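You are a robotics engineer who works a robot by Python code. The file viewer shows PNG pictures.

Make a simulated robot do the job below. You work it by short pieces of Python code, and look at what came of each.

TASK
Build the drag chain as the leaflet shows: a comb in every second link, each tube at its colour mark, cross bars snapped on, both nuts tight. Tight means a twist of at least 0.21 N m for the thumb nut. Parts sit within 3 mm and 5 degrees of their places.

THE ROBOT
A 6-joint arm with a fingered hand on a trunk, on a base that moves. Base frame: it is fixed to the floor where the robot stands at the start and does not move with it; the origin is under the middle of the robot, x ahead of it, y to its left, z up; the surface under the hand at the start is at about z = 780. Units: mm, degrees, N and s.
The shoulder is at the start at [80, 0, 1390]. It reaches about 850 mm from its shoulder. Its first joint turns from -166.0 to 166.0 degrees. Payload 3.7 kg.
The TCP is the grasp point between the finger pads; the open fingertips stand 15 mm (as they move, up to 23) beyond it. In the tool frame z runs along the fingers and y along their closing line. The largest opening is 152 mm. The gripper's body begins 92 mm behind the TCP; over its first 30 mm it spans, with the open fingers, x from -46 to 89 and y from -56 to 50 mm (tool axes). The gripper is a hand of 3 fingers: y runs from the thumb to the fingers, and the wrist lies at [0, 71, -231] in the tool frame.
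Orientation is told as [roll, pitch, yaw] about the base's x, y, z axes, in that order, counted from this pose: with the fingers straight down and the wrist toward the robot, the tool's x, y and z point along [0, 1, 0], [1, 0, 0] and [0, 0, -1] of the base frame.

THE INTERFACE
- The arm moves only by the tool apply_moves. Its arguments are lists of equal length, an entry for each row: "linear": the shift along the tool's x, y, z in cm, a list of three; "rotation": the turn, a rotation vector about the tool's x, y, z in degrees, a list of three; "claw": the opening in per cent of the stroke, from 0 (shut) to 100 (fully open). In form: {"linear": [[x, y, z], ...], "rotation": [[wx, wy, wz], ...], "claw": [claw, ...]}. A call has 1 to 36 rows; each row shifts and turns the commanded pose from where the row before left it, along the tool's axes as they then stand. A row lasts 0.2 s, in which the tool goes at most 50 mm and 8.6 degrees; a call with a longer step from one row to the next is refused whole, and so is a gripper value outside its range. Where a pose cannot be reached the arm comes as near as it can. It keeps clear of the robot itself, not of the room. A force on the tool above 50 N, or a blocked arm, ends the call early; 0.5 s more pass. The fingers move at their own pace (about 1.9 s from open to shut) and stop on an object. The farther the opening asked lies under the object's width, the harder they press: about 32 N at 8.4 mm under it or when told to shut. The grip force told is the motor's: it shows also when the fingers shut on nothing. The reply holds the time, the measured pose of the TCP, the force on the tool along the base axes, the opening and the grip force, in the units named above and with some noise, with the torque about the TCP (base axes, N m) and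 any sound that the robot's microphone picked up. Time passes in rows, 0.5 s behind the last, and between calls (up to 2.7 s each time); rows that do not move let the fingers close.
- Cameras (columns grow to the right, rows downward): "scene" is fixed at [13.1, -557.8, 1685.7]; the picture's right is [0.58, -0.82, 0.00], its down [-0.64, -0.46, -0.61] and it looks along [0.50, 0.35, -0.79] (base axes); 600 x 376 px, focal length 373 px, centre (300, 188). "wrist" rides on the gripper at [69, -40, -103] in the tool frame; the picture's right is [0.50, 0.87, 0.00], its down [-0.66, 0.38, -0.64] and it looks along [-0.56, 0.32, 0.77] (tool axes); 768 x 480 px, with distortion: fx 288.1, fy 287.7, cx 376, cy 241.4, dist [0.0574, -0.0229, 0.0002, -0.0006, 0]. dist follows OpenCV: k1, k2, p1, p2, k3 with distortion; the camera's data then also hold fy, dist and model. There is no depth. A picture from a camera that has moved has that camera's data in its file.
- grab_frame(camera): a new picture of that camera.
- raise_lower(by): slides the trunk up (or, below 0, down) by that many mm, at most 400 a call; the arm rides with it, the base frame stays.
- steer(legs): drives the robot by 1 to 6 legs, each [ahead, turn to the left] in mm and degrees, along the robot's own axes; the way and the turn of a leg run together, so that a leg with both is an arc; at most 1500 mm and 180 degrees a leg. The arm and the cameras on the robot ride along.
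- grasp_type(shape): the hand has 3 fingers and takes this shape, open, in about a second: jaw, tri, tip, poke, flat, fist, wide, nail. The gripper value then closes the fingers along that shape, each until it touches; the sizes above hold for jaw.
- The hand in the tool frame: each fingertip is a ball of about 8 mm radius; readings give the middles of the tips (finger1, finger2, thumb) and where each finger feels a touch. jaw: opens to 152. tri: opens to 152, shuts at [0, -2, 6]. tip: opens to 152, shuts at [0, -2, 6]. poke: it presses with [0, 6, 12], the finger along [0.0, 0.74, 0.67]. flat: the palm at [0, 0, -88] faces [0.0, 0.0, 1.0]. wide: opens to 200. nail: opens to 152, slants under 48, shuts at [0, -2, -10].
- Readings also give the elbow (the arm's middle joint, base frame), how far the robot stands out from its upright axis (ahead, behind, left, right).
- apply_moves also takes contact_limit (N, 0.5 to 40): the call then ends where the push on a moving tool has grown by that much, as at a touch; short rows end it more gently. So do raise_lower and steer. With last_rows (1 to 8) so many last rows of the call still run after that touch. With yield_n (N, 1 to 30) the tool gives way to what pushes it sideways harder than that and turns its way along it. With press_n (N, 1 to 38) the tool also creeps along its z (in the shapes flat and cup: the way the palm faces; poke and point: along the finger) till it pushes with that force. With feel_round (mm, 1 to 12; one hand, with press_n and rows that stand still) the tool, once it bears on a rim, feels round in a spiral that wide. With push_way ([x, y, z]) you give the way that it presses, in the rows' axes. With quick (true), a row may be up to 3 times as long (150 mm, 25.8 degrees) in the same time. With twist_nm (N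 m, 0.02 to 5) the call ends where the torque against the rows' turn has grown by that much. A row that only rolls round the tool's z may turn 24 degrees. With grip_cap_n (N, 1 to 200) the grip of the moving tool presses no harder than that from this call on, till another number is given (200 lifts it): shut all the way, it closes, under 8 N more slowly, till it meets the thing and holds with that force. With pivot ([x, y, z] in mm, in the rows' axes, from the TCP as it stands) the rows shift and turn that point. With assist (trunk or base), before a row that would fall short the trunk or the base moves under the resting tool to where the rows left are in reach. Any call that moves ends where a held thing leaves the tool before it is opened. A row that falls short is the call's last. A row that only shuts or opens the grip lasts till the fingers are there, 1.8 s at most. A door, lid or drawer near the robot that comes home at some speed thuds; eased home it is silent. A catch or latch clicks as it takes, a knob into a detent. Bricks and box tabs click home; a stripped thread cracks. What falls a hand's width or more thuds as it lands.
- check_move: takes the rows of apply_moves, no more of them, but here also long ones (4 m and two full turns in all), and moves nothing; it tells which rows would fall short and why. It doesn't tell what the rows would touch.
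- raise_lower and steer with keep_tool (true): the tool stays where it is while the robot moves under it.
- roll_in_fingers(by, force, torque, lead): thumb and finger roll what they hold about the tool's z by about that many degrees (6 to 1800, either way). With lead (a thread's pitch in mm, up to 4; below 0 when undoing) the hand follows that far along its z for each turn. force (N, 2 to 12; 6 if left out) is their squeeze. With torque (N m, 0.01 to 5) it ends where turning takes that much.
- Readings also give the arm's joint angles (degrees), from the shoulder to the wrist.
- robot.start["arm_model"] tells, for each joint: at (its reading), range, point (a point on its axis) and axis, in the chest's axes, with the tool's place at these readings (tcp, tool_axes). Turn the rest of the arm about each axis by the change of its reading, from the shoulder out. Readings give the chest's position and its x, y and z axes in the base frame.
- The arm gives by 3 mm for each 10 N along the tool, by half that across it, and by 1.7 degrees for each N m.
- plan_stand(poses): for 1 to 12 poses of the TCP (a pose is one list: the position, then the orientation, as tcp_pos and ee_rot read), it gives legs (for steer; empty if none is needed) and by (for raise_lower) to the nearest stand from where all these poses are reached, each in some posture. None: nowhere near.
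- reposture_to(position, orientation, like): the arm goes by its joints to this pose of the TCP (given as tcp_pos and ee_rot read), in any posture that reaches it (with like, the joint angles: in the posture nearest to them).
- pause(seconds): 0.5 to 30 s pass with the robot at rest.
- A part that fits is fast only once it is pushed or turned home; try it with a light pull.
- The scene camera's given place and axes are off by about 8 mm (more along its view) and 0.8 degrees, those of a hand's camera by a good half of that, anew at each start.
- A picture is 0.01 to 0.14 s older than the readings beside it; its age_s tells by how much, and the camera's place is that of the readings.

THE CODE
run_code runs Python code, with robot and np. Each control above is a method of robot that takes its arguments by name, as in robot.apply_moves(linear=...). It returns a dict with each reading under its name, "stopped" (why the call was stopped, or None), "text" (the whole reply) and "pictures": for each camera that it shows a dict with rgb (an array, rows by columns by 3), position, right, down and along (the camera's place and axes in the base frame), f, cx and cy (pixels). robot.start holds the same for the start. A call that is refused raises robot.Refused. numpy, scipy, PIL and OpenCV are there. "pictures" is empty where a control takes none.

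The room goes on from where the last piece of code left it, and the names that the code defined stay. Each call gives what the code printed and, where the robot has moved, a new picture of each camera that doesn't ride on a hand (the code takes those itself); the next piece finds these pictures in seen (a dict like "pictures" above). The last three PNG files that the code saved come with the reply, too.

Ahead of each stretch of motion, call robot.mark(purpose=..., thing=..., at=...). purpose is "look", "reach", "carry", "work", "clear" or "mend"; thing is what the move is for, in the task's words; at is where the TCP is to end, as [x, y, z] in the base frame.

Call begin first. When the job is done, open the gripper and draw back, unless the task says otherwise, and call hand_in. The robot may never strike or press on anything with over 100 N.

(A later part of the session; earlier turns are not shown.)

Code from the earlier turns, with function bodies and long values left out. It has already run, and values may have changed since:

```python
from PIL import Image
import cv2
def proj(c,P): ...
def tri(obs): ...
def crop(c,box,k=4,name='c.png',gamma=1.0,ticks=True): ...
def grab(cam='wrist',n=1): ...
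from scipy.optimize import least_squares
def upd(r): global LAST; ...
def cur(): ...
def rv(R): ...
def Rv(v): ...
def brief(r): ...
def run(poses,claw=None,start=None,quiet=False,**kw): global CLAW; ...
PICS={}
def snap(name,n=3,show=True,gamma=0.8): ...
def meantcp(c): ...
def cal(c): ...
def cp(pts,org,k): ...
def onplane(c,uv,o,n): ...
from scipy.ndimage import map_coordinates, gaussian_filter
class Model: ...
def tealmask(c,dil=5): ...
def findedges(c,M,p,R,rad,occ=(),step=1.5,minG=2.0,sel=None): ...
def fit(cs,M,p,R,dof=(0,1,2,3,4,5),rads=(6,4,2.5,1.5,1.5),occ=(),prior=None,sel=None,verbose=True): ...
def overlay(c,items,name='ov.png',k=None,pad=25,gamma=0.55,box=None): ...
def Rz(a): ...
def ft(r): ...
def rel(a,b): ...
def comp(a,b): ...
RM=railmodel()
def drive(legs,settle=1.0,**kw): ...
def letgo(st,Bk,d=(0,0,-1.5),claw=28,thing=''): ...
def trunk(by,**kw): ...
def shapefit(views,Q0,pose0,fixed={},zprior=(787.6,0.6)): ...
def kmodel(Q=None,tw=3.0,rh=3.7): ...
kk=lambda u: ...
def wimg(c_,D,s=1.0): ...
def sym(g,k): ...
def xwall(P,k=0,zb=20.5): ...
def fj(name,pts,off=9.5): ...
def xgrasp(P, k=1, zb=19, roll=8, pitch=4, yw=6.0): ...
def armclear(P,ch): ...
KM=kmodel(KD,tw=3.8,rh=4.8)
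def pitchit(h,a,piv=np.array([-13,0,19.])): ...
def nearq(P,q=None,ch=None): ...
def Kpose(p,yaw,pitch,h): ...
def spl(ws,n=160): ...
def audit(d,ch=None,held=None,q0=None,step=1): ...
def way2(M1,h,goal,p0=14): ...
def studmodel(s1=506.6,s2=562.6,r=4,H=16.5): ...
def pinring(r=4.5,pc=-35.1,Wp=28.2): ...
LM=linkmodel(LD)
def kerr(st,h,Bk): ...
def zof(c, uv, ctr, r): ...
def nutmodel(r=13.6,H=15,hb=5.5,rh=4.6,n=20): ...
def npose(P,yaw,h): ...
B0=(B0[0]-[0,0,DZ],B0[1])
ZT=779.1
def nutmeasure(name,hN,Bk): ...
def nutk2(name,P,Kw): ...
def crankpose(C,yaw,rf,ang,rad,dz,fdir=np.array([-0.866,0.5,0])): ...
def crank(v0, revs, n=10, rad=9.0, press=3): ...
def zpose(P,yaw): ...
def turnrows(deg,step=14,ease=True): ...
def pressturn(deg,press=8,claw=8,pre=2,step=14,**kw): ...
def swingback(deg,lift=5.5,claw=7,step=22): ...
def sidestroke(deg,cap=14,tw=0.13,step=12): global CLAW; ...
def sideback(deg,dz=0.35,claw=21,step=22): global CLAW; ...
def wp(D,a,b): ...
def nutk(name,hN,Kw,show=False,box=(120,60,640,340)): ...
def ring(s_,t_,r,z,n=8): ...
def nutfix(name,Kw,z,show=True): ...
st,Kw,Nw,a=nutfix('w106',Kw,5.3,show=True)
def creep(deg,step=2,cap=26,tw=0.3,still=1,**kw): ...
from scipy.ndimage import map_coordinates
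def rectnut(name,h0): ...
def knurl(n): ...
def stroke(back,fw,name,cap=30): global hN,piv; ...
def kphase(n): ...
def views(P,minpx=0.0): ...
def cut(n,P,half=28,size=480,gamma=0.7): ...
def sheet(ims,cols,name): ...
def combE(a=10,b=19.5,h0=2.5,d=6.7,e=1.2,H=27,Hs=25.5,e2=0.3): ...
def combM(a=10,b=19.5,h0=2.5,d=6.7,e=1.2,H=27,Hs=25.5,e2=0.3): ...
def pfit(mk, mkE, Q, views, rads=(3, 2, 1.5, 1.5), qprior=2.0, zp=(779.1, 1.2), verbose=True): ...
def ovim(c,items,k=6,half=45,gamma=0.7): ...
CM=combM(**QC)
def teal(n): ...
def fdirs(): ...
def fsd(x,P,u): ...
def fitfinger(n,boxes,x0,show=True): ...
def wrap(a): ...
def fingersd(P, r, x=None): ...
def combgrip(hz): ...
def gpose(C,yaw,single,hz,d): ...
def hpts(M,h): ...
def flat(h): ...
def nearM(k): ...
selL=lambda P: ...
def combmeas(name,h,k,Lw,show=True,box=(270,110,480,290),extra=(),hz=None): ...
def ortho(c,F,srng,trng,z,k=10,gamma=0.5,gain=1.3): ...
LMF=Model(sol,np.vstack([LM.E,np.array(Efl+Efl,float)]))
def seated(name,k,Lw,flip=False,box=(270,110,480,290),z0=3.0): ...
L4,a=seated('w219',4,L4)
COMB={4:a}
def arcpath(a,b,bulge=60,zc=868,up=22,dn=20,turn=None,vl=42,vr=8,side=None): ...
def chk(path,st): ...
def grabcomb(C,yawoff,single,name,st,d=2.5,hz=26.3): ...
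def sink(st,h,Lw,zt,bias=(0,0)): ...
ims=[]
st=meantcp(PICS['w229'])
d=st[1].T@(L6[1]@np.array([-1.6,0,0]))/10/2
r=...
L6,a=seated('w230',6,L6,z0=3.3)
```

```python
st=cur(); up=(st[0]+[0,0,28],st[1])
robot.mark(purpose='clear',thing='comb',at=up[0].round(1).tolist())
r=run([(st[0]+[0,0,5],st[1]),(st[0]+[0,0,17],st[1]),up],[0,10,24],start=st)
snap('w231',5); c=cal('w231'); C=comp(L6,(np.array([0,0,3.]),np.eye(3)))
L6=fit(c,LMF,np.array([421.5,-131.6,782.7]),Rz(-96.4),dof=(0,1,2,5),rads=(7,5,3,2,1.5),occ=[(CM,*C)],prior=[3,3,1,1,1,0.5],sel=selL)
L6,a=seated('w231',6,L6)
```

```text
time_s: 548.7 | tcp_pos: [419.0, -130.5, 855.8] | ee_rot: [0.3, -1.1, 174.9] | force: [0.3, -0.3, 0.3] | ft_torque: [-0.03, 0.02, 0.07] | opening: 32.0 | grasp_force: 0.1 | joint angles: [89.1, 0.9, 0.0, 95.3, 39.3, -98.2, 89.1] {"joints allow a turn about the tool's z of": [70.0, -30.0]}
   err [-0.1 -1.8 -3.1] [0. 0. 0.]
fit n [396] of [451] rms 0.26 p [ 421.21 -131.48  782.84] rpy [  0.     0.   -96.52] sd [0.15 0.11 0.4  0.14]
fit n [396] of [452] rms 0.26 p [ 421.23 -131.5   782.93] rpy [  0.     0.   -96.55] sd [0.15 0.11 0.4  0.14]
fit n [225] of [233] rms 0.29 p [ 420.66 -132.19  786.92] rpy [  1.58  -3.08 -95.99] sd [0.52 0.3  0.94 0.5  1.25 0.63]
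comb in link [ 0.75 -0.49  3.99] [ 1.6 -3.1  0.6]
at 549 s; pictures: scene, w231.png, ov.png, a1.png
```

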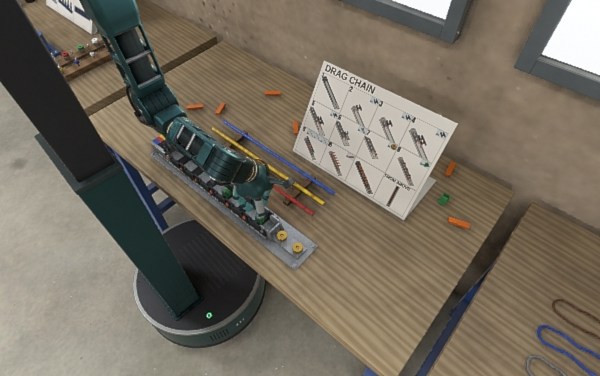

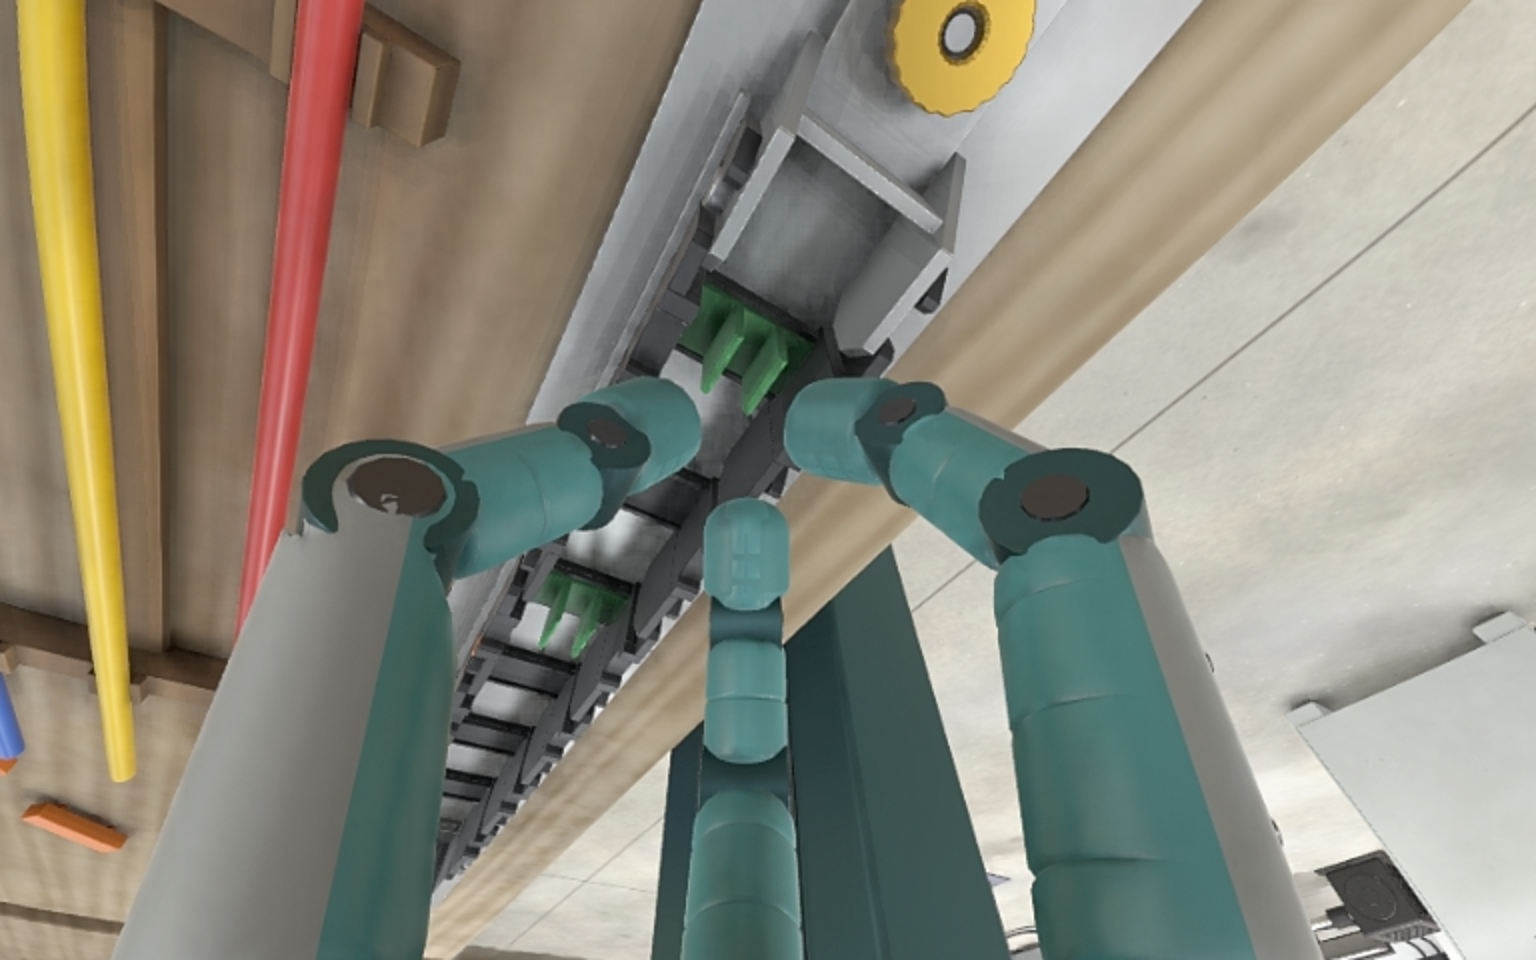

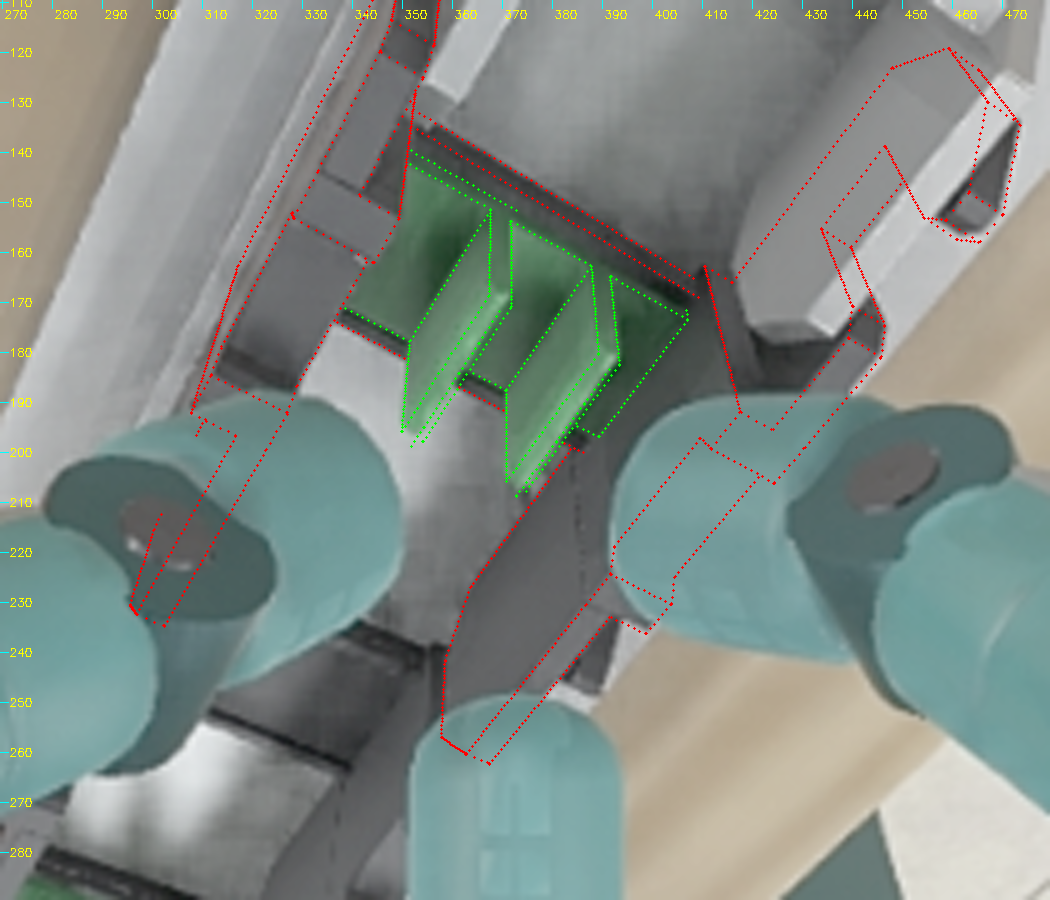

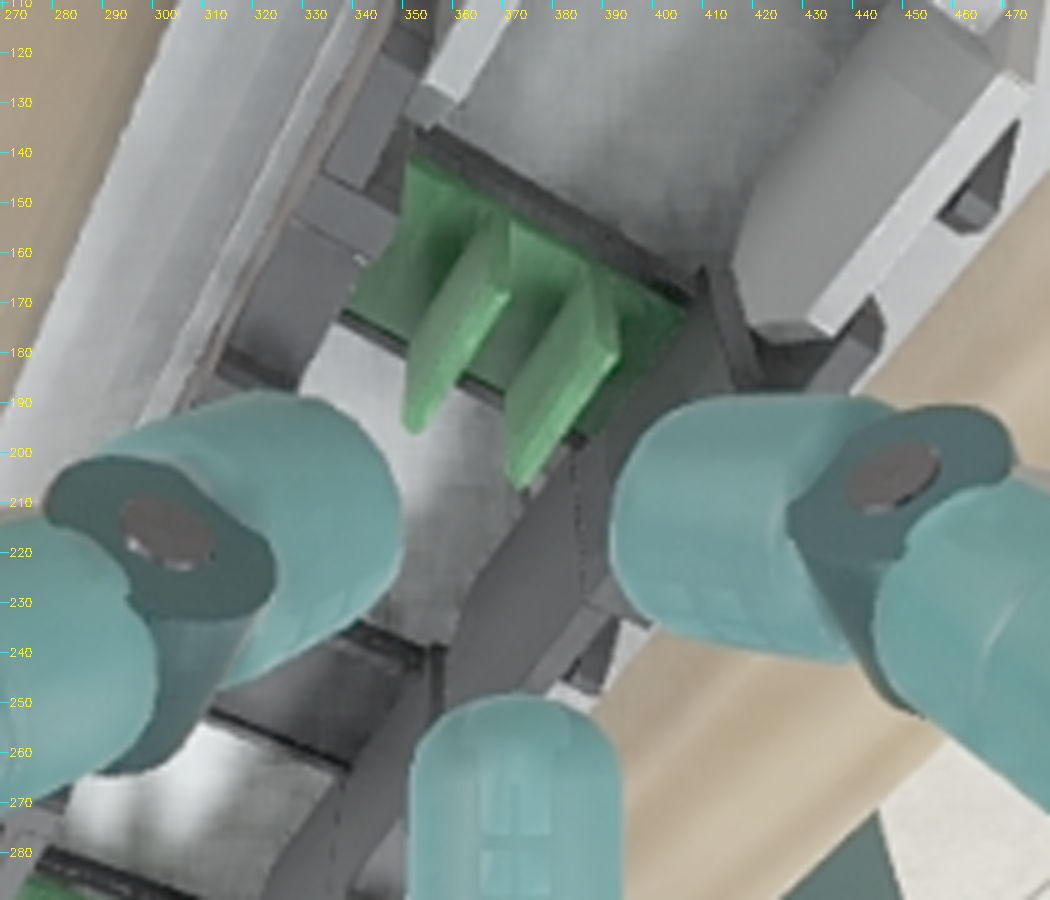

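```python
c=cal('w231'); C=comp(L6,(np.array([0.3,0,3.]),np.eye(3)))
C=fit(c,CM,*C,dof=(0,1,5),rads=(2,1.5,1.2),occ=[(LM,*L6)]); print(rel(L6,C)[0])
C_=fit(c,CM,*C,rads=(1.5,1.2,1.2),occ=[(LM,*L6)],prior=[3,2,1.5,3,8,4]); print(rel(L6,C_)[0],rv(rel(L6,C_)[1]))
overlay(c,[(CM,*C)],'ov.png',k=10,gamma=0.55,box=(325,125,425,220))
```

```text
fit n [219] of [234] rms 0.27 p [ 420.41 -131.58  785.93] rpy [  0.     0.   -95.55] sd [0.16 0.08 0.62]
[ 0.17512364 -0.80241492  3.        ]
fit n [222] of [234] rms 0.27 p [ 420.47 -131.92  786.5 ] rpy [ -0.    -1.01 -95.55] sd [0.48 0.27 0.94 0.55 1.2  0.6 ]
[ 0.50010015 -0.70469305  3.56659063] [ 0.00674542 -1.0061975   0.9997015 ]
at 549 s; pictures: ov.png
```

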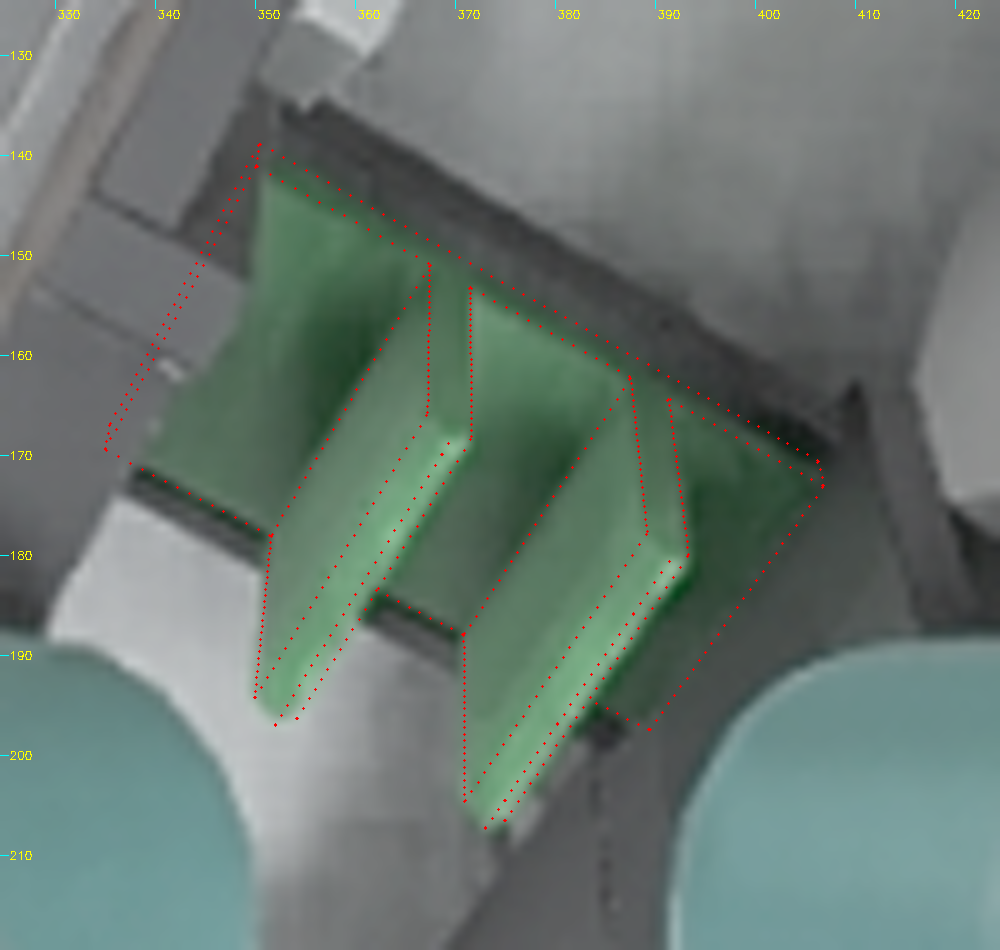

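```python
COMB[6]=rel(L6,C)
for nm,P in (('redL',(575,225,802)),('redR',(520,-255,802)),('yelL',(625,225,802)),('yelR',(572,-255,802)),('bluL',(675,225,802)),('bluR',(622,-255,802))):
    print(nm,views(np.array(P,float))[:12])
def full(n,f,g=0.7):
    a=(255*(PICS[n]['rgb']/255.)**g).astype(np.uint8); Image.fromarray(a).resize((1536,960),Image.BICUBIC).save(f)
```

```text
redL [(144, 'w13', [137.0, 131.0]), (144, 'w14', [135.0, 133.0]), (144, 'w16', [130.0, 133.0]), (144, 'w17', [127.0, 131.0]), (145, 'w12', [132.0, 132.0]), (145, 'w18', [133.0, 135.0]), (146, 'w11', [133.0, 133.0]), (147, 'w15', [140.0, 127.0]), (177, 'w10', [189.0, 109.0]), (186, 'w19', [194.0, 98.0]), (192, 'w9', [211.0, 102.0]), (212, 'w27', [157.0, 240.0])]
redR [(134, 'w81', [34.0, 40.0]), (139, 'w82', [41.0, 51.0]), (152, 'w79', [107.0, 93.0]), (152, 'w80', [99.0, 91.0]), (153, 'w78', [106.0, 89.0]), (204, 'w6', [480.0, 330.0]), (206, 'w83', [227.0, 339.0]), (209, 'w89', [244.0, 347.0]), (211, 'w90', [254.0, 351.0]), (217, 'w86', [262.0, 333.0]), (218, 'w85', [260.0, 330.0]), (219, 'w73', [417.0, 364.0])]
yelL [(201, 'w10', [62.0, 58.0]), (210, 'w19', [73.0, 49.0]), (211, 'w43g', [89.0, 316.0]), (214, 'w9', [99.0, 53.0]), (236, 'w27', [55.0, 207.0]), (240, 'w43', [145.0, 266.0]), (249, 'w22', [96.0, 165.0]), (252, 'w24_1', [102.0, 164.0]), (252, 'w26', [105.0, 166.0]), (254, 'w24_0', [110.0, 165.0]), (255, 'w21', [117.0, 151.0]), (255, 'w23', [116.0, 165.0])]
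yelR [(220, 'w6', [409.0, 354.0]), (249, 'w83', [172.0, 363.0]), (252, 'w89', [195.0, 372.0]), (255, 'w90', [210.0, 378.0]), (256, 'w5', [395.0, 285.0]), (259, 'w86', [219.0, 361.0]), (261, 'w85', [218.0, 357.0]), (265, 'w102', [271.0, 369.0]), (266, 'w73', [417.0, 397.0]), (266, 'w74', [417.0, 398.0]), (266, 'w75', [418.0, 398.0]), (266, 'w76', [419.0, 398.0])]
bluL [(172, 'w43g', [162.0, 274.0]), (206, 'w43', [204.0, 229.0]), (258, 'w210', [37.0, 228.0]), (283, 'w24_0', [16.0, 131.0]), (284, 'w21', [25.0, 117.0]), (285, 'w23', [27.0, 131.0]), (289, 'w47g', [335.0, 428.0]), (306, 'w57', [214.0, 280.0]), (311, 'w47', [340.0, 378.0]), (330, 'w28', [112.0, 72.0]), (362, 'w1', [357.0, 191.0]), (365, 'w220', [732.0, 324.0])]
bluR [(245, 'w6', [353.0, 374.0]), (279, 'w5', [350.0, 305.0]), (293, 'w83', [128.0, 382.0]), (296, 'w89', [156.0, 392.0]), (299, 'w90', [175.0, 398.0]), (303, 'w86', [185.0, 383.0]), (304, 'w85', [184.0, 379.0]), (311, 'w102', [267.0, 396.0]), (312, 'w101', [268.0, 392.0]), (312, 'w4', [385.0, 213.0]), (313, 'w100', [270.0, 389.0]), (313, 'w58', [442.0, 300.0])]
at 549 s; pictures: none, as the robot has not moved
```

```python
def cmask(c,col):
    a=c['rgb'].astype(np.float32); hsv=cv2.cvtColor(c['rgb'],cv2.COLOR_RGB2HSV).astype(float); H,S,V=hsv[...,0]*2,hsv[...,1]/255,hsv[...,2]/255
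    if col=='red': return (((H<12)|(H>335))&(S>0.33)&(V>0.2))
    if col=='yel': return ((H>38)&(H<62)&(S>0.5)&(V>0.25))
    if col=='blu': return ((H>208)&(H<245)&(S>0.35)&(V>0.15))
    if col=='org': return ((H>12)&(H<32)&(S>0.5)&(V>0.3))
def tubeM(L,Rr,n=24):
    th=np.linspace(0,2*np.pi,n,endpoint=False); V=np.array([[s,Rr*np.cos(t),Rr*np.sin(t)] for s in(-L/2,L/2) for t in th]); return V
def tubeedges(c,A,B,Rr,col,rad=4,step=4.0,ends=True):
    # silhouette samples: returns (lambda, kind/side, observed uv, normal)
    u=(B-A)/np.linalg.norm(B-A); L=np.linalg.norm(B-A); lam=np.arange(3,L-3,step)/L; out=[]
    if '_m' not in c: c['_g']=gaussian_filter((255*(c['rgb']/255.)**0.8),(0.6,0.6,0)); c['_m']=tealmask(c)
    mk=cmask(c,col).astype(float); g=c['rgb'].astype(float)
    items=[(l,sg,0.) for l in lam for sg in(-1,1)]
    if ends: items+=[(l,0,a) for l in(0,1) for a in np.radians([-50,-25,0,25,50])]
    I=np.array(items); P,Pin,=tubepts(c,A,B,Rr,I); uv=proj(c,P); ui=proj(c,Pin); n=uv-ui; ln=np.linalg.norm(n,axis=1); n=n/np.maximum(ln,1e-6)[:,None]
    # true normal for the long sides
    tv=proj(c,P+u*0.5)-uv; tv/=np.maximum(np.linalg.norm(tv,axis=1),1e-9)[:,None]; nn=np.c_[-tv[:,1],tv[:,0]]; nn*=np.sign((nn*n).sum(1))[:,None]; n=np.where((I[:,1]!=0)[:,None],nn,n)
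    ok=(uv[:,0]>6)&(uv[:,0]<761)&(uv[:,1]>6)&(uv[:,1]<473); ii=np.clip(uv,0,[767,479]).round().astype(int); ok&=c['_m'][ii[:,1],ii[:,0]]>0
    o=np.arange(-rad-2,rad+2.01,0.25); q=uv[:,None]+n[:,None]*o[None,:,None]; m=map_coordinates(mk,[q[...,1],q[...,0]],order=1,mode='nearest')
    sc=np.array([m[:,j-6:j].mean(1)-m[:,j+1:j+7].mean(1) for j in range(6,len(o)-6)]).T-0.02*np.abs(o[6:-6]); j=sc.argmax(1); ok&=sc.max(1)>0.6; off=o[6:-6][j]
    # refine on the colour gradient
    o2=np.arange(-1.75,1.76,0.25); q=(uv+n*off[:,None])[:,None]+n[:,None]*o2[None,:,None]; pr=np.stack([map_coordinates(g[...,k],[q[...,1],q[...,0]],order=1,mode='nearest') for k in range(3)],-1)
    dv=pr[:,0]-pr[:,-1]; fr=((pr-pr[:,-1:])*dv[:,None]).sum(-1)/np.maximum((dv*dv).sum(-1),1)[:,None]; off=off+np.clip(fr,0,1).mean(1)*3.75-1.875
    return I[ok],(uv+n*off[:,None])[ok],n[ok]
def tubepts(c,A,B,Rr,I):
    u=(B-A)/np.linalg.norm(B-A); Cc=A+(B-A)*I[:,:1]; v=Cc-c['position']; vp=v-(v@u)[:,None]*u; D=np.linalg.norm(vp,axis=1,keepdims=True); e=vp/D; w=np.cross(u,e)
    side=Cc+Rr*(w*I[:,1:2]*np.sqrt(1-(Rr/D)**2)-e*Rr/D)
    out=np.where(I[:,:1]>0.5,1,-1)*u; facing=np.sign((v*out).sum(1,keepdims=True))  # >0: end faces away
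    rim=Cc+Rr*(-facing*e*np.cos(I[:,2:3])+w*np.sin(I[:,2:3]))
    P=np.where(I[:,1:2]!=0,side,rim); Pin=np.where(I[:,1:2]!=0,Cc,rim-out*1.0)
    return P,Pin
def fittube(cs,A,B,Rr,col,rads=(10,5,3,2),fixL=None,fixR=None,camsd=(1.0,0.15),zp=None,verbose=True):
    x=np.r_[A,B,Rr,np.zeros(6*len(cs))]; x0=x.copy()
    def cam(i,x):
        d=x[7+6*i:13+6*i]; c=dict(cs[i]); R=Rv(d[3:]); c['position']=c['position']+d[:3]
        for k in('right','down','along'): c[k]=R@c[k]
        return c
    for c in cs:
        if '_m' not in c: c['_g']=gaussian_filter((255*(c['rgb']/255.)**0.8),(0.6,0.6,0)); c['_m']=tealmask(c)
    for rad in rads:
        E=[tubeedges(cam(i,x),x[:3],x[3:6],x[6],col,rad) for i in range(len(cs))]
        def f(x):
            out=[]
            for i,(I,uv,n) in enumerate(E):
                c=cam(i,x)
                if len(I): out.append(((proj(c,tubepts(c,x[:3],x[3:6],x[6],I)[0])-uv)*n).sum(1)/np.where(I[:,1]==0,0.5,0.8))
                out+=[x[7+6*i:10+6*i]/camsd[0],x[10+6*i:13+6*i]/camsd[1]]
            out.append((x[:6]-x0[:6])/30)
            if fixL: out.append([(np.linalg.norm(x[3:6]-x[:3])-fixL)/0.3])
            if fixR: out.append([(x[6]-fixR)/0.03])
            if zp: out.append((x[[2,5]]-zp[0])/zp[1])
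            return np.concatenate(out)
        s=least_squares(f,x,loss='soft_l1'); x=s.x
    A,B,Rr=x[:3],x[3:6],x[6]
    if verbose: print(col,A.round(1),B.round(1),'R',Rr.round(2),'L',np.linalg.norm(B-A).round(1),'yaw',np.degrees(np.arctan2(*(B-A)[1::-1])).round(2),'n',[(int((e[0][:,1]!=0).sum()),int(((e[0][:,1]==0)&(e[0][:,0]==0)).sum()),int(((e[0][:,1]==0)&(e[0][:,0]==1)).sum())) for e in E],'rms',np.sqrt(np.mean(s.fun**2)).round(2))
    return A,B,Rr
k2_=lambda u:cp([u],(0,0),2)
e0={}
e0['red']=(tri([(cal('w210'),k2_((112,637))),(cal('w214'),k2_((735,790)))])[0],tri([(cal('w210'),k2_((975,878))),(cal('w64'),k2_((795,553)))]))
e0['yel']=(tri([(cal('w210'),k2_((110,570))),(cal('w214'),k2_((683,810))),(cal('w220'),k2_((1296,662))),(cal('w231'),k2_((122,777)))]),tri([(cal('w210'),k2_((1033,858))),(cal('w64'),k2_((838,599)))]))
e0['blu']=(tri([(cal('w210'),k2_((110,480))),(cal('w214'),k2_((613,827))),(cal('w220'),k2_((1423,653)))]),onplane(cal('w64'),k2_((874,635)),np.array([0,0,802.]),np.array([0,0,1.])))
print(e0, onplane(cal('w210'),k2_((112,637)),np.array([0,0,802.]),np.array([0,0,1.])))
```

```text
{'red': (array([579.99121873, 224.49205455, 800.47748101]), (array([ 516.75436163, -251.33074427,  799.59484124]), [0.28, 0.28])), 'yel': ((array([616.84133978, 225.77250836, 800.07884169]), [1.15, 0.74, 0.47, 1.98]), (array([ 564.63364548, -257.00661682,  800.06143024]), [0.05, 0.05])), 'blu': ((array([664.88220079, 220.40937225, 799.52871967]), [0.91, 1.35, 0.64]), array([[ 608.61947613, -259.68995156,  802.        ]]))} [[577.24647556 227.10850134 802.        ]]
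at 549 s; pictures: none, as the robot has not moved
```

```python
TB={}
vs=['w210','w214','w64','w231','w220','w10','w43','w6','w83','w213']
ini={'red':((572,227,800.),(517,-251.3,800.)),'yel':((616.8,225.8,800),(564.6,-257,800)),'blu':((664.9,220.4,800),(612,-262,800))}
for col in ini:
    TB[col]=fittube([cal(n) for n in vs],np.array(ini[col][0],float),np.array(ini[col][1],float),4.8,col)
# fixed bracket inner end and end-bracket cross wall
for s in KM.solids: s=np.array(s); print(s.min(0).round(1),s.max(0).round(1))
print(rel(B0,Kw)[0])
for s in RM.solids: s=np.array(s); print('R',s.min(0).round(1),s.max(0).round(1))
```

```text
red [570.4 232.1 798.8] [ 515.8 -249.7  799.3] R 4.8 L 484.8 yaw -96.46 n [(150, 0, 5), (115, 0, 0), (36, 0, 3), (59, 0, 0), (88, 0, 0), (27, 5, 0), (113, 0, 0), (63, 0, 5), (100, 0, 5), (120, 0, 0)] rms 0.43
yel [618.3 226.4 798.7] [ 563.3 -254.2  799.1] R 4.84 L 483.8 yaw -96.54 n [(163, 0, 5), (110, 5, 0), (39, 0, 5), (55, 0, 0), (0, 0, 0), (13, 5, 0), (112, 0, 0), (181, 0, 5), (87, 0, 0), (119, 1, 0)] rms 0.57
blu [666.9 221.8 799. ] [ 612.2 -260.7  798.6] R 4.73 L 485.6 yaw -96.47 n [(152, 0, 0), (66, 5, 0), (35, 0, 5), (0, 0, 0), (0, 0, 0), (0, 0, 0), (123, 0, 0), (144, 0, 0), (98, 0, 0), (70, 4, 0)] rms 0.58
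[-14.9 -19.6   0. ] [88.8 19.6  5.2]
[-14.9 -20.    0. ] [-11.1  20.   26.8]
[-49.3  20.    0. ] [ 0.9 23.4 34.9]
[-39.9  23.4  12.4] [-29.9  28.5  22.4]
[-49.3 -23.4   0. ] [  0.9 -20.   34.9]
[-39.9 -28.5  12.4] [-29.9 -23.4  22.4]
[486.78724529  -0.56633382  -0.75305266]
R [14.8 24.2  0. ] [29.9 28.5 34.9]
R [29.9 24.2  0. ] [40.  28.5 12. ]
R [40.  24.2  0. ] [50.2 28.5 34.9]
R [-44.  20.   0.] [14.8 28.5 34.9]
R [ 14.8 -28.5   0. ] [ 29.9 -24.2  34.9]
R [ 29.9 -28.5   0. ] [ 40.  -24.2  12. ]
R [ 40.  -28.5   0. ] [ 50.2 -24.2  34.9]
R [-44.  -28.5   0. ] [ 14.8 -20.   34.9]
R [-44. -20.   0.] [-15.5  20.   34.9]
R [-45.  -47.   -3.5] [596.4  47.    0. ]
R [-30.  30.   0.] [477.6  32.   10. ]
R [-30. -32.   0.] [477.6 -30.   10. ]
R [-44.5 -20.2  34.9] [-16.   20.2  37.9]
at 549 s; pictures: none, as the robot has not moved
```

```python
BP={'A':(676,371),'B':(722,283),'C':(900,177),'D':(792,-2),'E':(755,-600),'F':(930,-500)}
for k,p in BP.items(): print(k,views(np.array([*p,783.]))[:14])
sheet([cut(n,(*BP[k],783),60,480,0.9) for k,n in [('A','w65'),('A','w67'),('A','w68'),('D','w220'),('D','w214'),('D','w43'),('B','w214'),('B','w69'),('B','w47')]],3,'c1.png')
```

```text
A [(154, 'w69', [338.0, 273.0]), (154, 'w69g', [337.0, 273.0]), (155, 'w66g', [189.0, 190.0]), (169, 'w66', [209.0, 171.0]), (172, 'w70', [341.0, 242.0]), (175, 'w68', [344.0, 237.0]), (194, 'w65', [238.0, 155.0]), (220, 'w67', [413.0, 214.0]), (248, 'w47g', [166.0, 335.0]), (276, 'w47', [199.0, 291.0]), (321, 'w10', [38.0, 239.0]), (328, 'w19', [52.0, 223.0]), (332, 'w9', [66.0, 219.0]), (359, 'w1', [434.0, 76.0])]
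B [(110, 'w69', [276.0, 43.0]), (110, 'w69g', [274.0, 43.0]), (134, 'w70', [293.0, 33.0]), (139, 'w68', [299.0, 32.0]), (157, 'w43g', [145.0, 93.0]), (198, 'w43', [196.0, 88.0]), (202, 'w67', [288.0, 142.0]), (235, 'w47g', [317.0, 352.0]), (264, 'w47', [324.0, 309.0]), (324, 'w57', [122.0, 237.0]), (359, 'w21', [17.0, 141.0]), (359, 'w23', [18.0, 157.0]), (368, 'w91', [500.0, 423.0]), (377, 'w92g', [518.0, 446.0])]
C [(185, 'w43g', [647.0, 98.0]), (188, 'w91', [473.0, 282.0]), (190, 'w92g', [509.0, 314.0]), (203, 'w92', [503.0, 293.0]), (219, 'w43', [576.0, 89.0]), (228, 'w54', [102.0, 288.0]), (228, 'w54g', [106.0, 287.0]), (244, 'w53', [124.0, 242.0]), (247, 'w55', [139.0, 235.0]), (247, 'w56', [139.0, 235.0]), (251, 'w47g', [615.0, 290.0]), (274, 'w93', [436.0, 178.0]), (275, 'w47', [574.0, 252.0]), (284, 'w52', [168.0, 149.0])]
D [(172, 'w211', [509.0, 259.0]), (172, 'w212', [510.0, 258.0]), (198, 'w210', [472.0, 216.0]), (211, 'w57', [480.0, 110.0]), (250, 'w54', [424.0, 327.0]), (251, 'w54g', [425.0, 327.0]), (265, 'w53', [412.0, 294.0]), (269, 'w55', [417.0, 285.0]), (269, 'w56', [417.0, 285.0]), (290, 'w43g', [513.0, 380.0]), (300, 'w52', [408.0, 217.0]), (314, 'w43', [490.0, 335.0]), (354, 'w93', [716.0, 118.0]), (366, 'w2', [535.0, 109.0])]
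E [(289, 'w20g', [441.0, 332.0]), (302, 'w20', [441.0, 288.0]), (502, 'w8', [121.0, 431.0]), (502, 'w8b', [121.0, 431.0]), (511, 'w4', [88.0, 234.0]), (516, 'w3', [88.0, 235.0]), (516, 'w7', [146.0, 388.0]), (557, 'w73', [147.0, 457.0]), (557, 'w74', [147.0, 457.0]), (557, 'w75', [147.0, 457.0]), (558, 'w72', [152.0, 449.0]), (558, 'w76', [151.0, 456.0]), (561, 'w71', [155.0, 438.0]), (628, 'w58', [312.0, 342.0])]
F [(439, 'w20g', [586.0, 385.0]), (446, 'w20', [575.0, 345.0]), (576, 'w2', [179.0, 202.0]), (605, 'w4', [210.0, 305.0]), (609, 'w3', [209.0, 304.0]), (652, 'w7', [235.0, 440.0]), (665, 'w102', [79.0, 453.0]), (666, 'w100', [84.0, 447.0]), (666, 'w101', [80.0, 450.0]), (690, 'w58', [401.0, 365.0]), (712, 'w63', [402.0, 380.0]), (714, 'w62', [404.0, 377.0]), (716, 'w61', [404.0, 371.0]), (717, 'w64', [404.0, 367.0])]
at 549 s; pictures: c1.png
```

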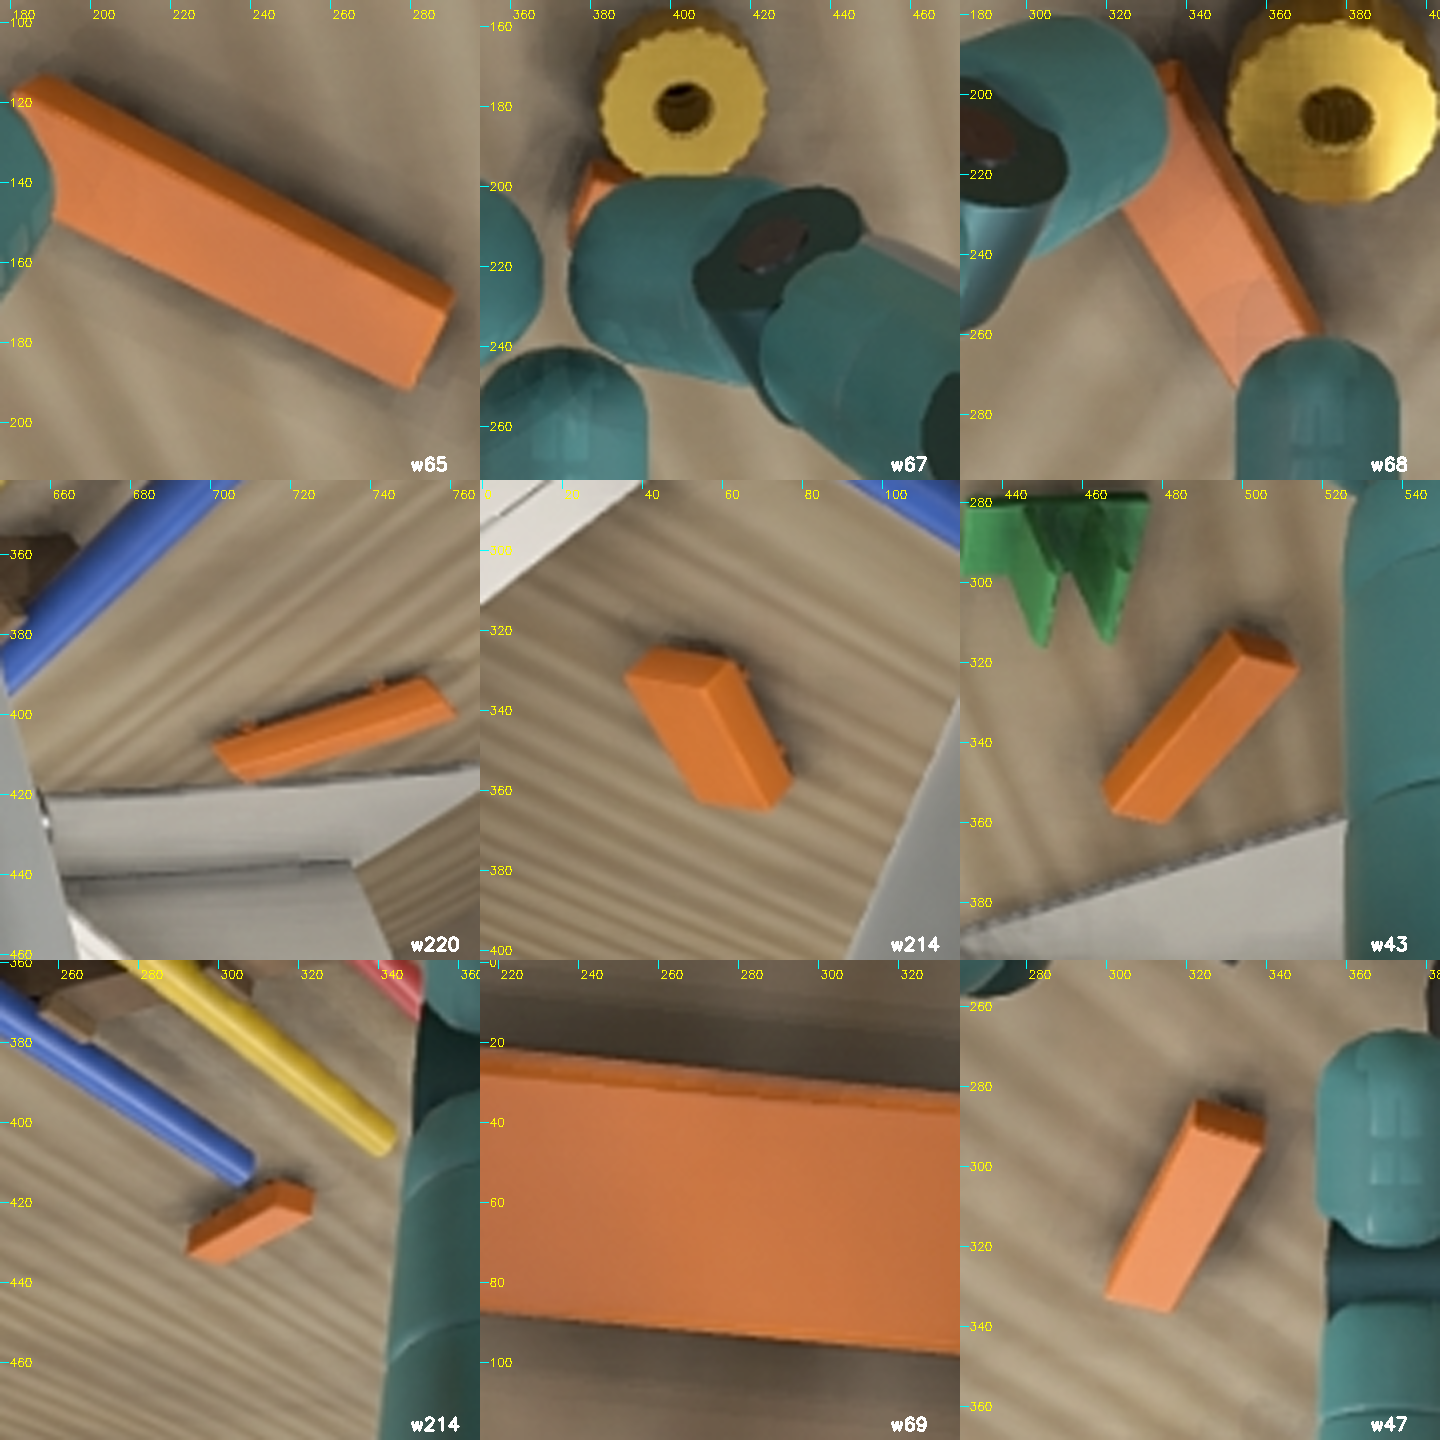

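```python
def barE(a=7.7,b=28.3,g=3.,H=11.,d=18.,e=1.2,aw=6.):
    E=[]
    for z in(g,H):
        for s in(-a,a): E.append([(s,-b,z),(s,b,z)])
        for t in(-b,b): E.append([(-a,t,z),(a,t,z)])
    for s in(-a,a):
        for t in(-b,b): E.append([(s,t,g),(s,t,H)])
    return np.array(E,float)
def barM(a=7.7,b=28.3,g=3.,H=11.,d=18.,e=1.2,aw=6.):
    S=[np.array([[s,t,z] for s in(-a,a) for t in(-b,b) for z in(g,H)],float)]+[np.array([[s,sg*d+t,z] for s in(-aw,aw) for t in(-e,e) for z in(0,g)],float) for sg in(-1,1)]
    return Model(S,barE(a,b,g,H))
def barguess(n,P,zt=790,win=45):
    c=cal(n); m=cmask(c,'org').astype(np.uint8); k,lab=cv2.connectedComponents(m); uv=proj(c,np.array([*P,786.])); ys,xs=np.nonzero(m); j=np.argmin((xs-uv[0])**2+(ys-uv[1])**2); ys,xs=np.nonzero(lab==lab[ys[j],xs[j]])
    Q=onplane(c,np.c_[xs,ys].astype(float),np.array([0,0,ZT+8]),np.array([0,0,1.]))[:,:2]; mu=Q.mean(0); w,v=np.linalg.eigh(np.cov(Q.T)); return np.r_[mu,ZT],Rz(np.degrees(np.arctan2(v[1,0],v[0,0])))
QB=dict(a=7.7,b=28.3,g=3.,H=11.); BM=barM(**QB); V=[]; tags=[]
for k,n in [('A','w65'),('A','w47'),('B','w47'),('B','w43'),('B','w214'),('C','w43'),('C','w91'),('C','w93'),('D','w43'),('D','w214'),('D','w220'),('D','w57'),('D','w53'),('E','w20')]:
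    c=cal(n); p,R=barguess(n,BP[k]); p,R=fit(c,BM,p,R,dof=(0,1,5),rads=(7,5,3,2),verbose=False); V.append([c,p,R]); tags.append((k,n))
QB,V=pfit(barM,barE,QB,V,rads=(3,2,1.5,1.5),zp=(779.1,0.8)); BM=barM(**QB)
sheet([ovim(c,[(BM,p,R)],k=3,half=60,gamma=0.9) for c,p,R in V],5,'c1.png')
```

```text
Traceback (most recent call last):
  File "code246", line 17, in <module>
    c=cal(n); p,R=barguess(n,BP[k]); p,R=fit(c,BM,p,R,dof=(0,1,5),rads=(7,5,3,2),verbose=False); V.append([c,p,R]); tags.append((k,n))
                                         ~~~^^^^^^^^^^^^^^^^^^^^^^^^^^^^^^^^^^^^^^^^^^^^^^^^^^^
  File "code24", line 93, in fit
    s=least_squares(f,np.zeros(len(dof))); v=np.zeros(6); v[dof]=s.x; p=p+R@v[:3]; R=R@Rv(v[3:])
  File "code24", line 89, in f
    r=np.concatenate([((proj(c,e[0]@R2.T+p2)-e[1])*e[2]).sum(1)*e[3] for c,e in zip(cs,E) if len(e[0])])
ValueError: need at least one array to concatenate
at 549 s; pictures: none, as the robot has not moved
```

```python
V=[]; tags=[]
for k,n in [('A','w65'),('A','w47'),('B','w47'),('B','w43'),('B','w214'),('C','w43'),('C','w91'),('C','w93'),('D','w43'),('D','w214'),('D','w220'),('D','w57'),('D','w53'),('E','w20')]:
    try:
        c=cal(n); p,R=barguess(n,BP[k]); p,R=fit(c,BM,p,R,dof=(0,1,5),rads=(7,5,3,2),verbose=False)
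        if len(findedges(c,BM,p,R,3)[0])>60: V.append([c,p,R]); tags.append((k,n))
    except Exception as e: print(k,n,'skip')
print(tags)
QB,V=pfit(barM,barE,QB,V,rads=(3,2,1.5,1.5),zp=(779.1,0.8)); BM=barM(**QB)
sheet([ovim(c,[(BM,p,R)],k=3,half=60,gamma=0.9) for c,p,R in V],4,'c1.png')
```

```text
D w214 skip
[('A', 'w65'), ('A', 'w47'), ('B', 'w47'), ('B', 'w43'), ('B', 'w214'), ('C', 'w43'), ('C', 'w91'), ('C', 'w93'), ('D', 'w43'), ('D', 'w57'), ('D', 'w53'), ('E', 'w20')]
{'a': 7.72, 'b': 28.49, 'g': 2.79, 'H': 10.65} rms 0.23
   [674.8 370.6 778.8] -136.9
   [684.8 358.6 779.2] -137.1
   [719.9 286.2 778.9] -71.8
   [718.9 283.7 779.1] -72.0
   [719.  285.  779.3] -71.8
   [894.1 180.9 779.3] -147.0
   [895.7 182.2 778.6] -147.3
   [904.1 169.5 779.1] -147.0
   [789.5   0.5 779.4] -51.3
   [788.1   2.8 779.1] -52.3
   [789.8   1.7 779. ] -51.4
   [ 729.3 -599.9  779.3] -169.0
at 549 s; pictures: _o.png, c1.png
```

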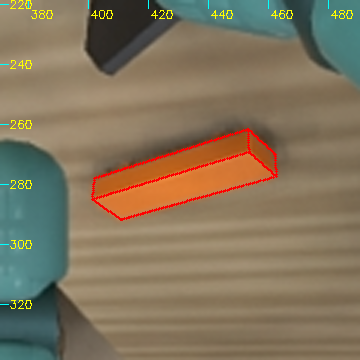

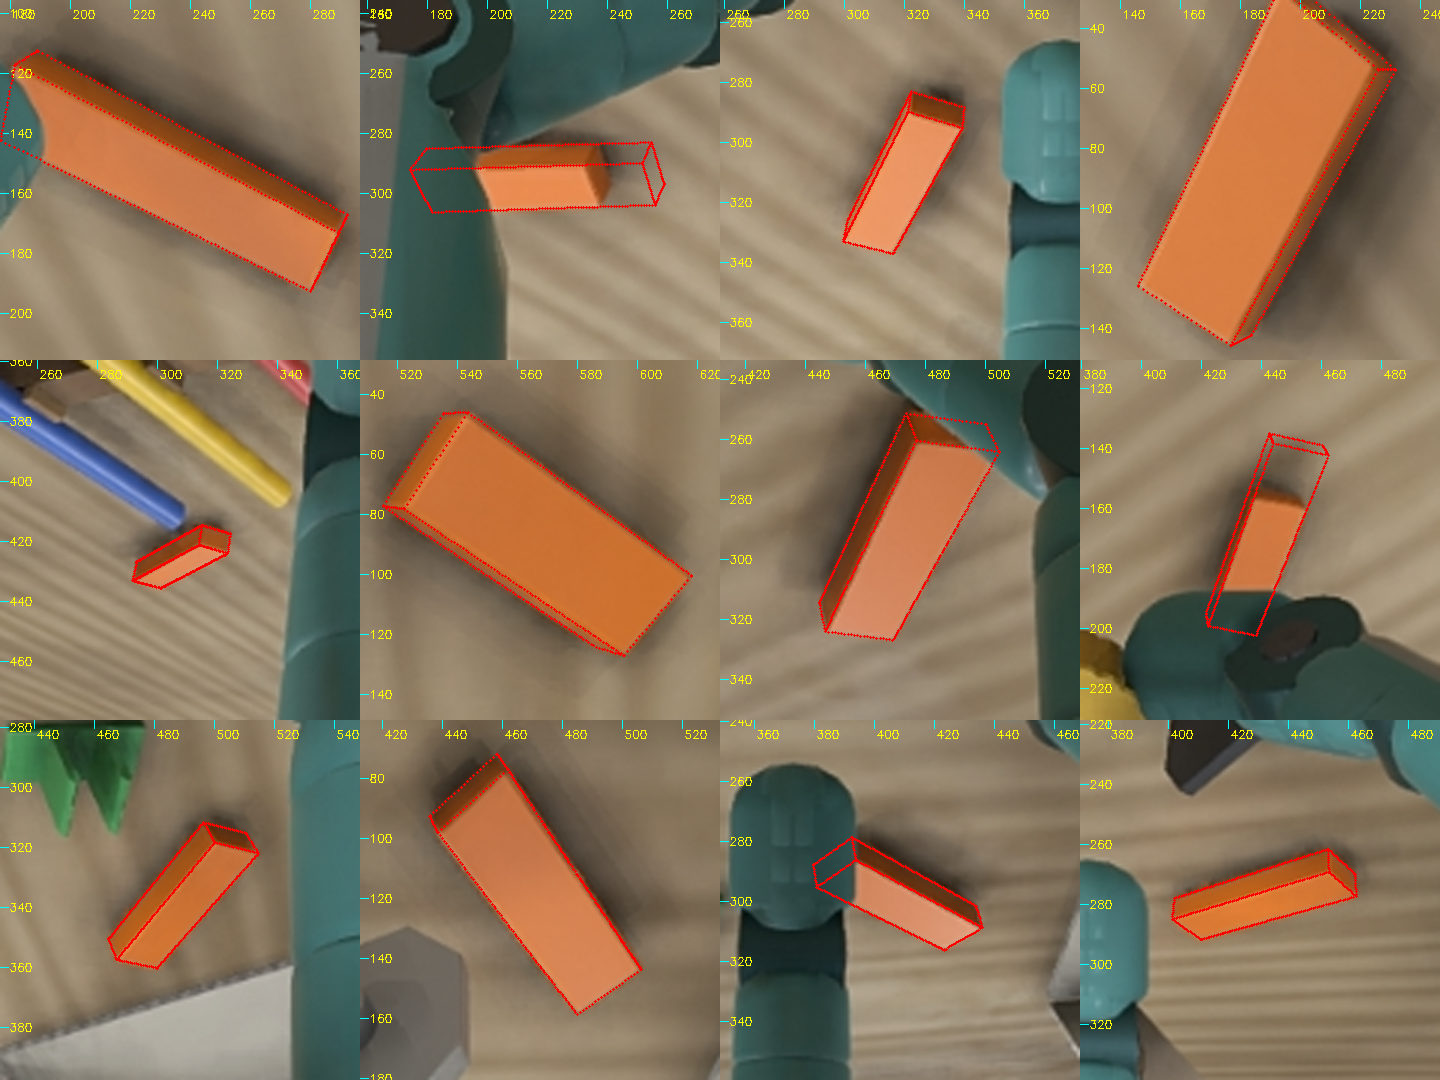

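```python
BARS={'A':(np.array([674.8,370.6,ZT]),Rz(-136.9)),'B':(np.array([719.2,285,ZT]),Rz(-71.9)),'C':(np.array([895,181.5,ZT]),Rz(-147.1)),'D':(np.array([789.3,1.5,ZT]),Rz(-51.5)),'E':(np.array([729.3,-599.9,ZT]),Rz(-169))}
S=grab('scene',8); crop(S,(400,130,520,250),8,'a1.png',gamma=0.9)
m=cmask(S,'org').astype(np.uint8); k,lab,stt,cen=cv2.connectedComponentsWithStats(m)
for j in range(1,k):
    if stt[j,4]>25:
        ys,xs=np.nonzero(lab==j); Q=onplane(S,np.c_[xs,ys].astype(float),np.array([0,0,ZT+7]),np.array([0,0,1.]))[:,:2]; w,v=np.linalg.eigh(np.cov(Q.T)); print(cen[j].round(),Q.mean(0).round(1),np.degrees(np.arctan2(v[1,0],v[0,0])).round(1),np.sqrt(w*12).round())
sheet([cut(n,(905,-505,783),30,480,0.9) for n in ['w2','w4','w3','w7','w102','w100']],3,'c1.png')
```

```text
[272.  93.] [901.7 198.9] -147.3 [34. 58.]
[220. 108.] [718.3 300.8] -69.2 [23. 67.]
[195. 107.] [671.6 383.5] -137.6 [30. 57.]
[295. 127.] [797.1  16.4] -53.3 [20. 67.]
[450. 169.] [ 924.1 -498.6] -86.8 [22. 71.]
[458. 222.] [ 744.1 -594.4] -168.9 [29. 61.]
at 549 s; pictures: a1.png, c1.png
```

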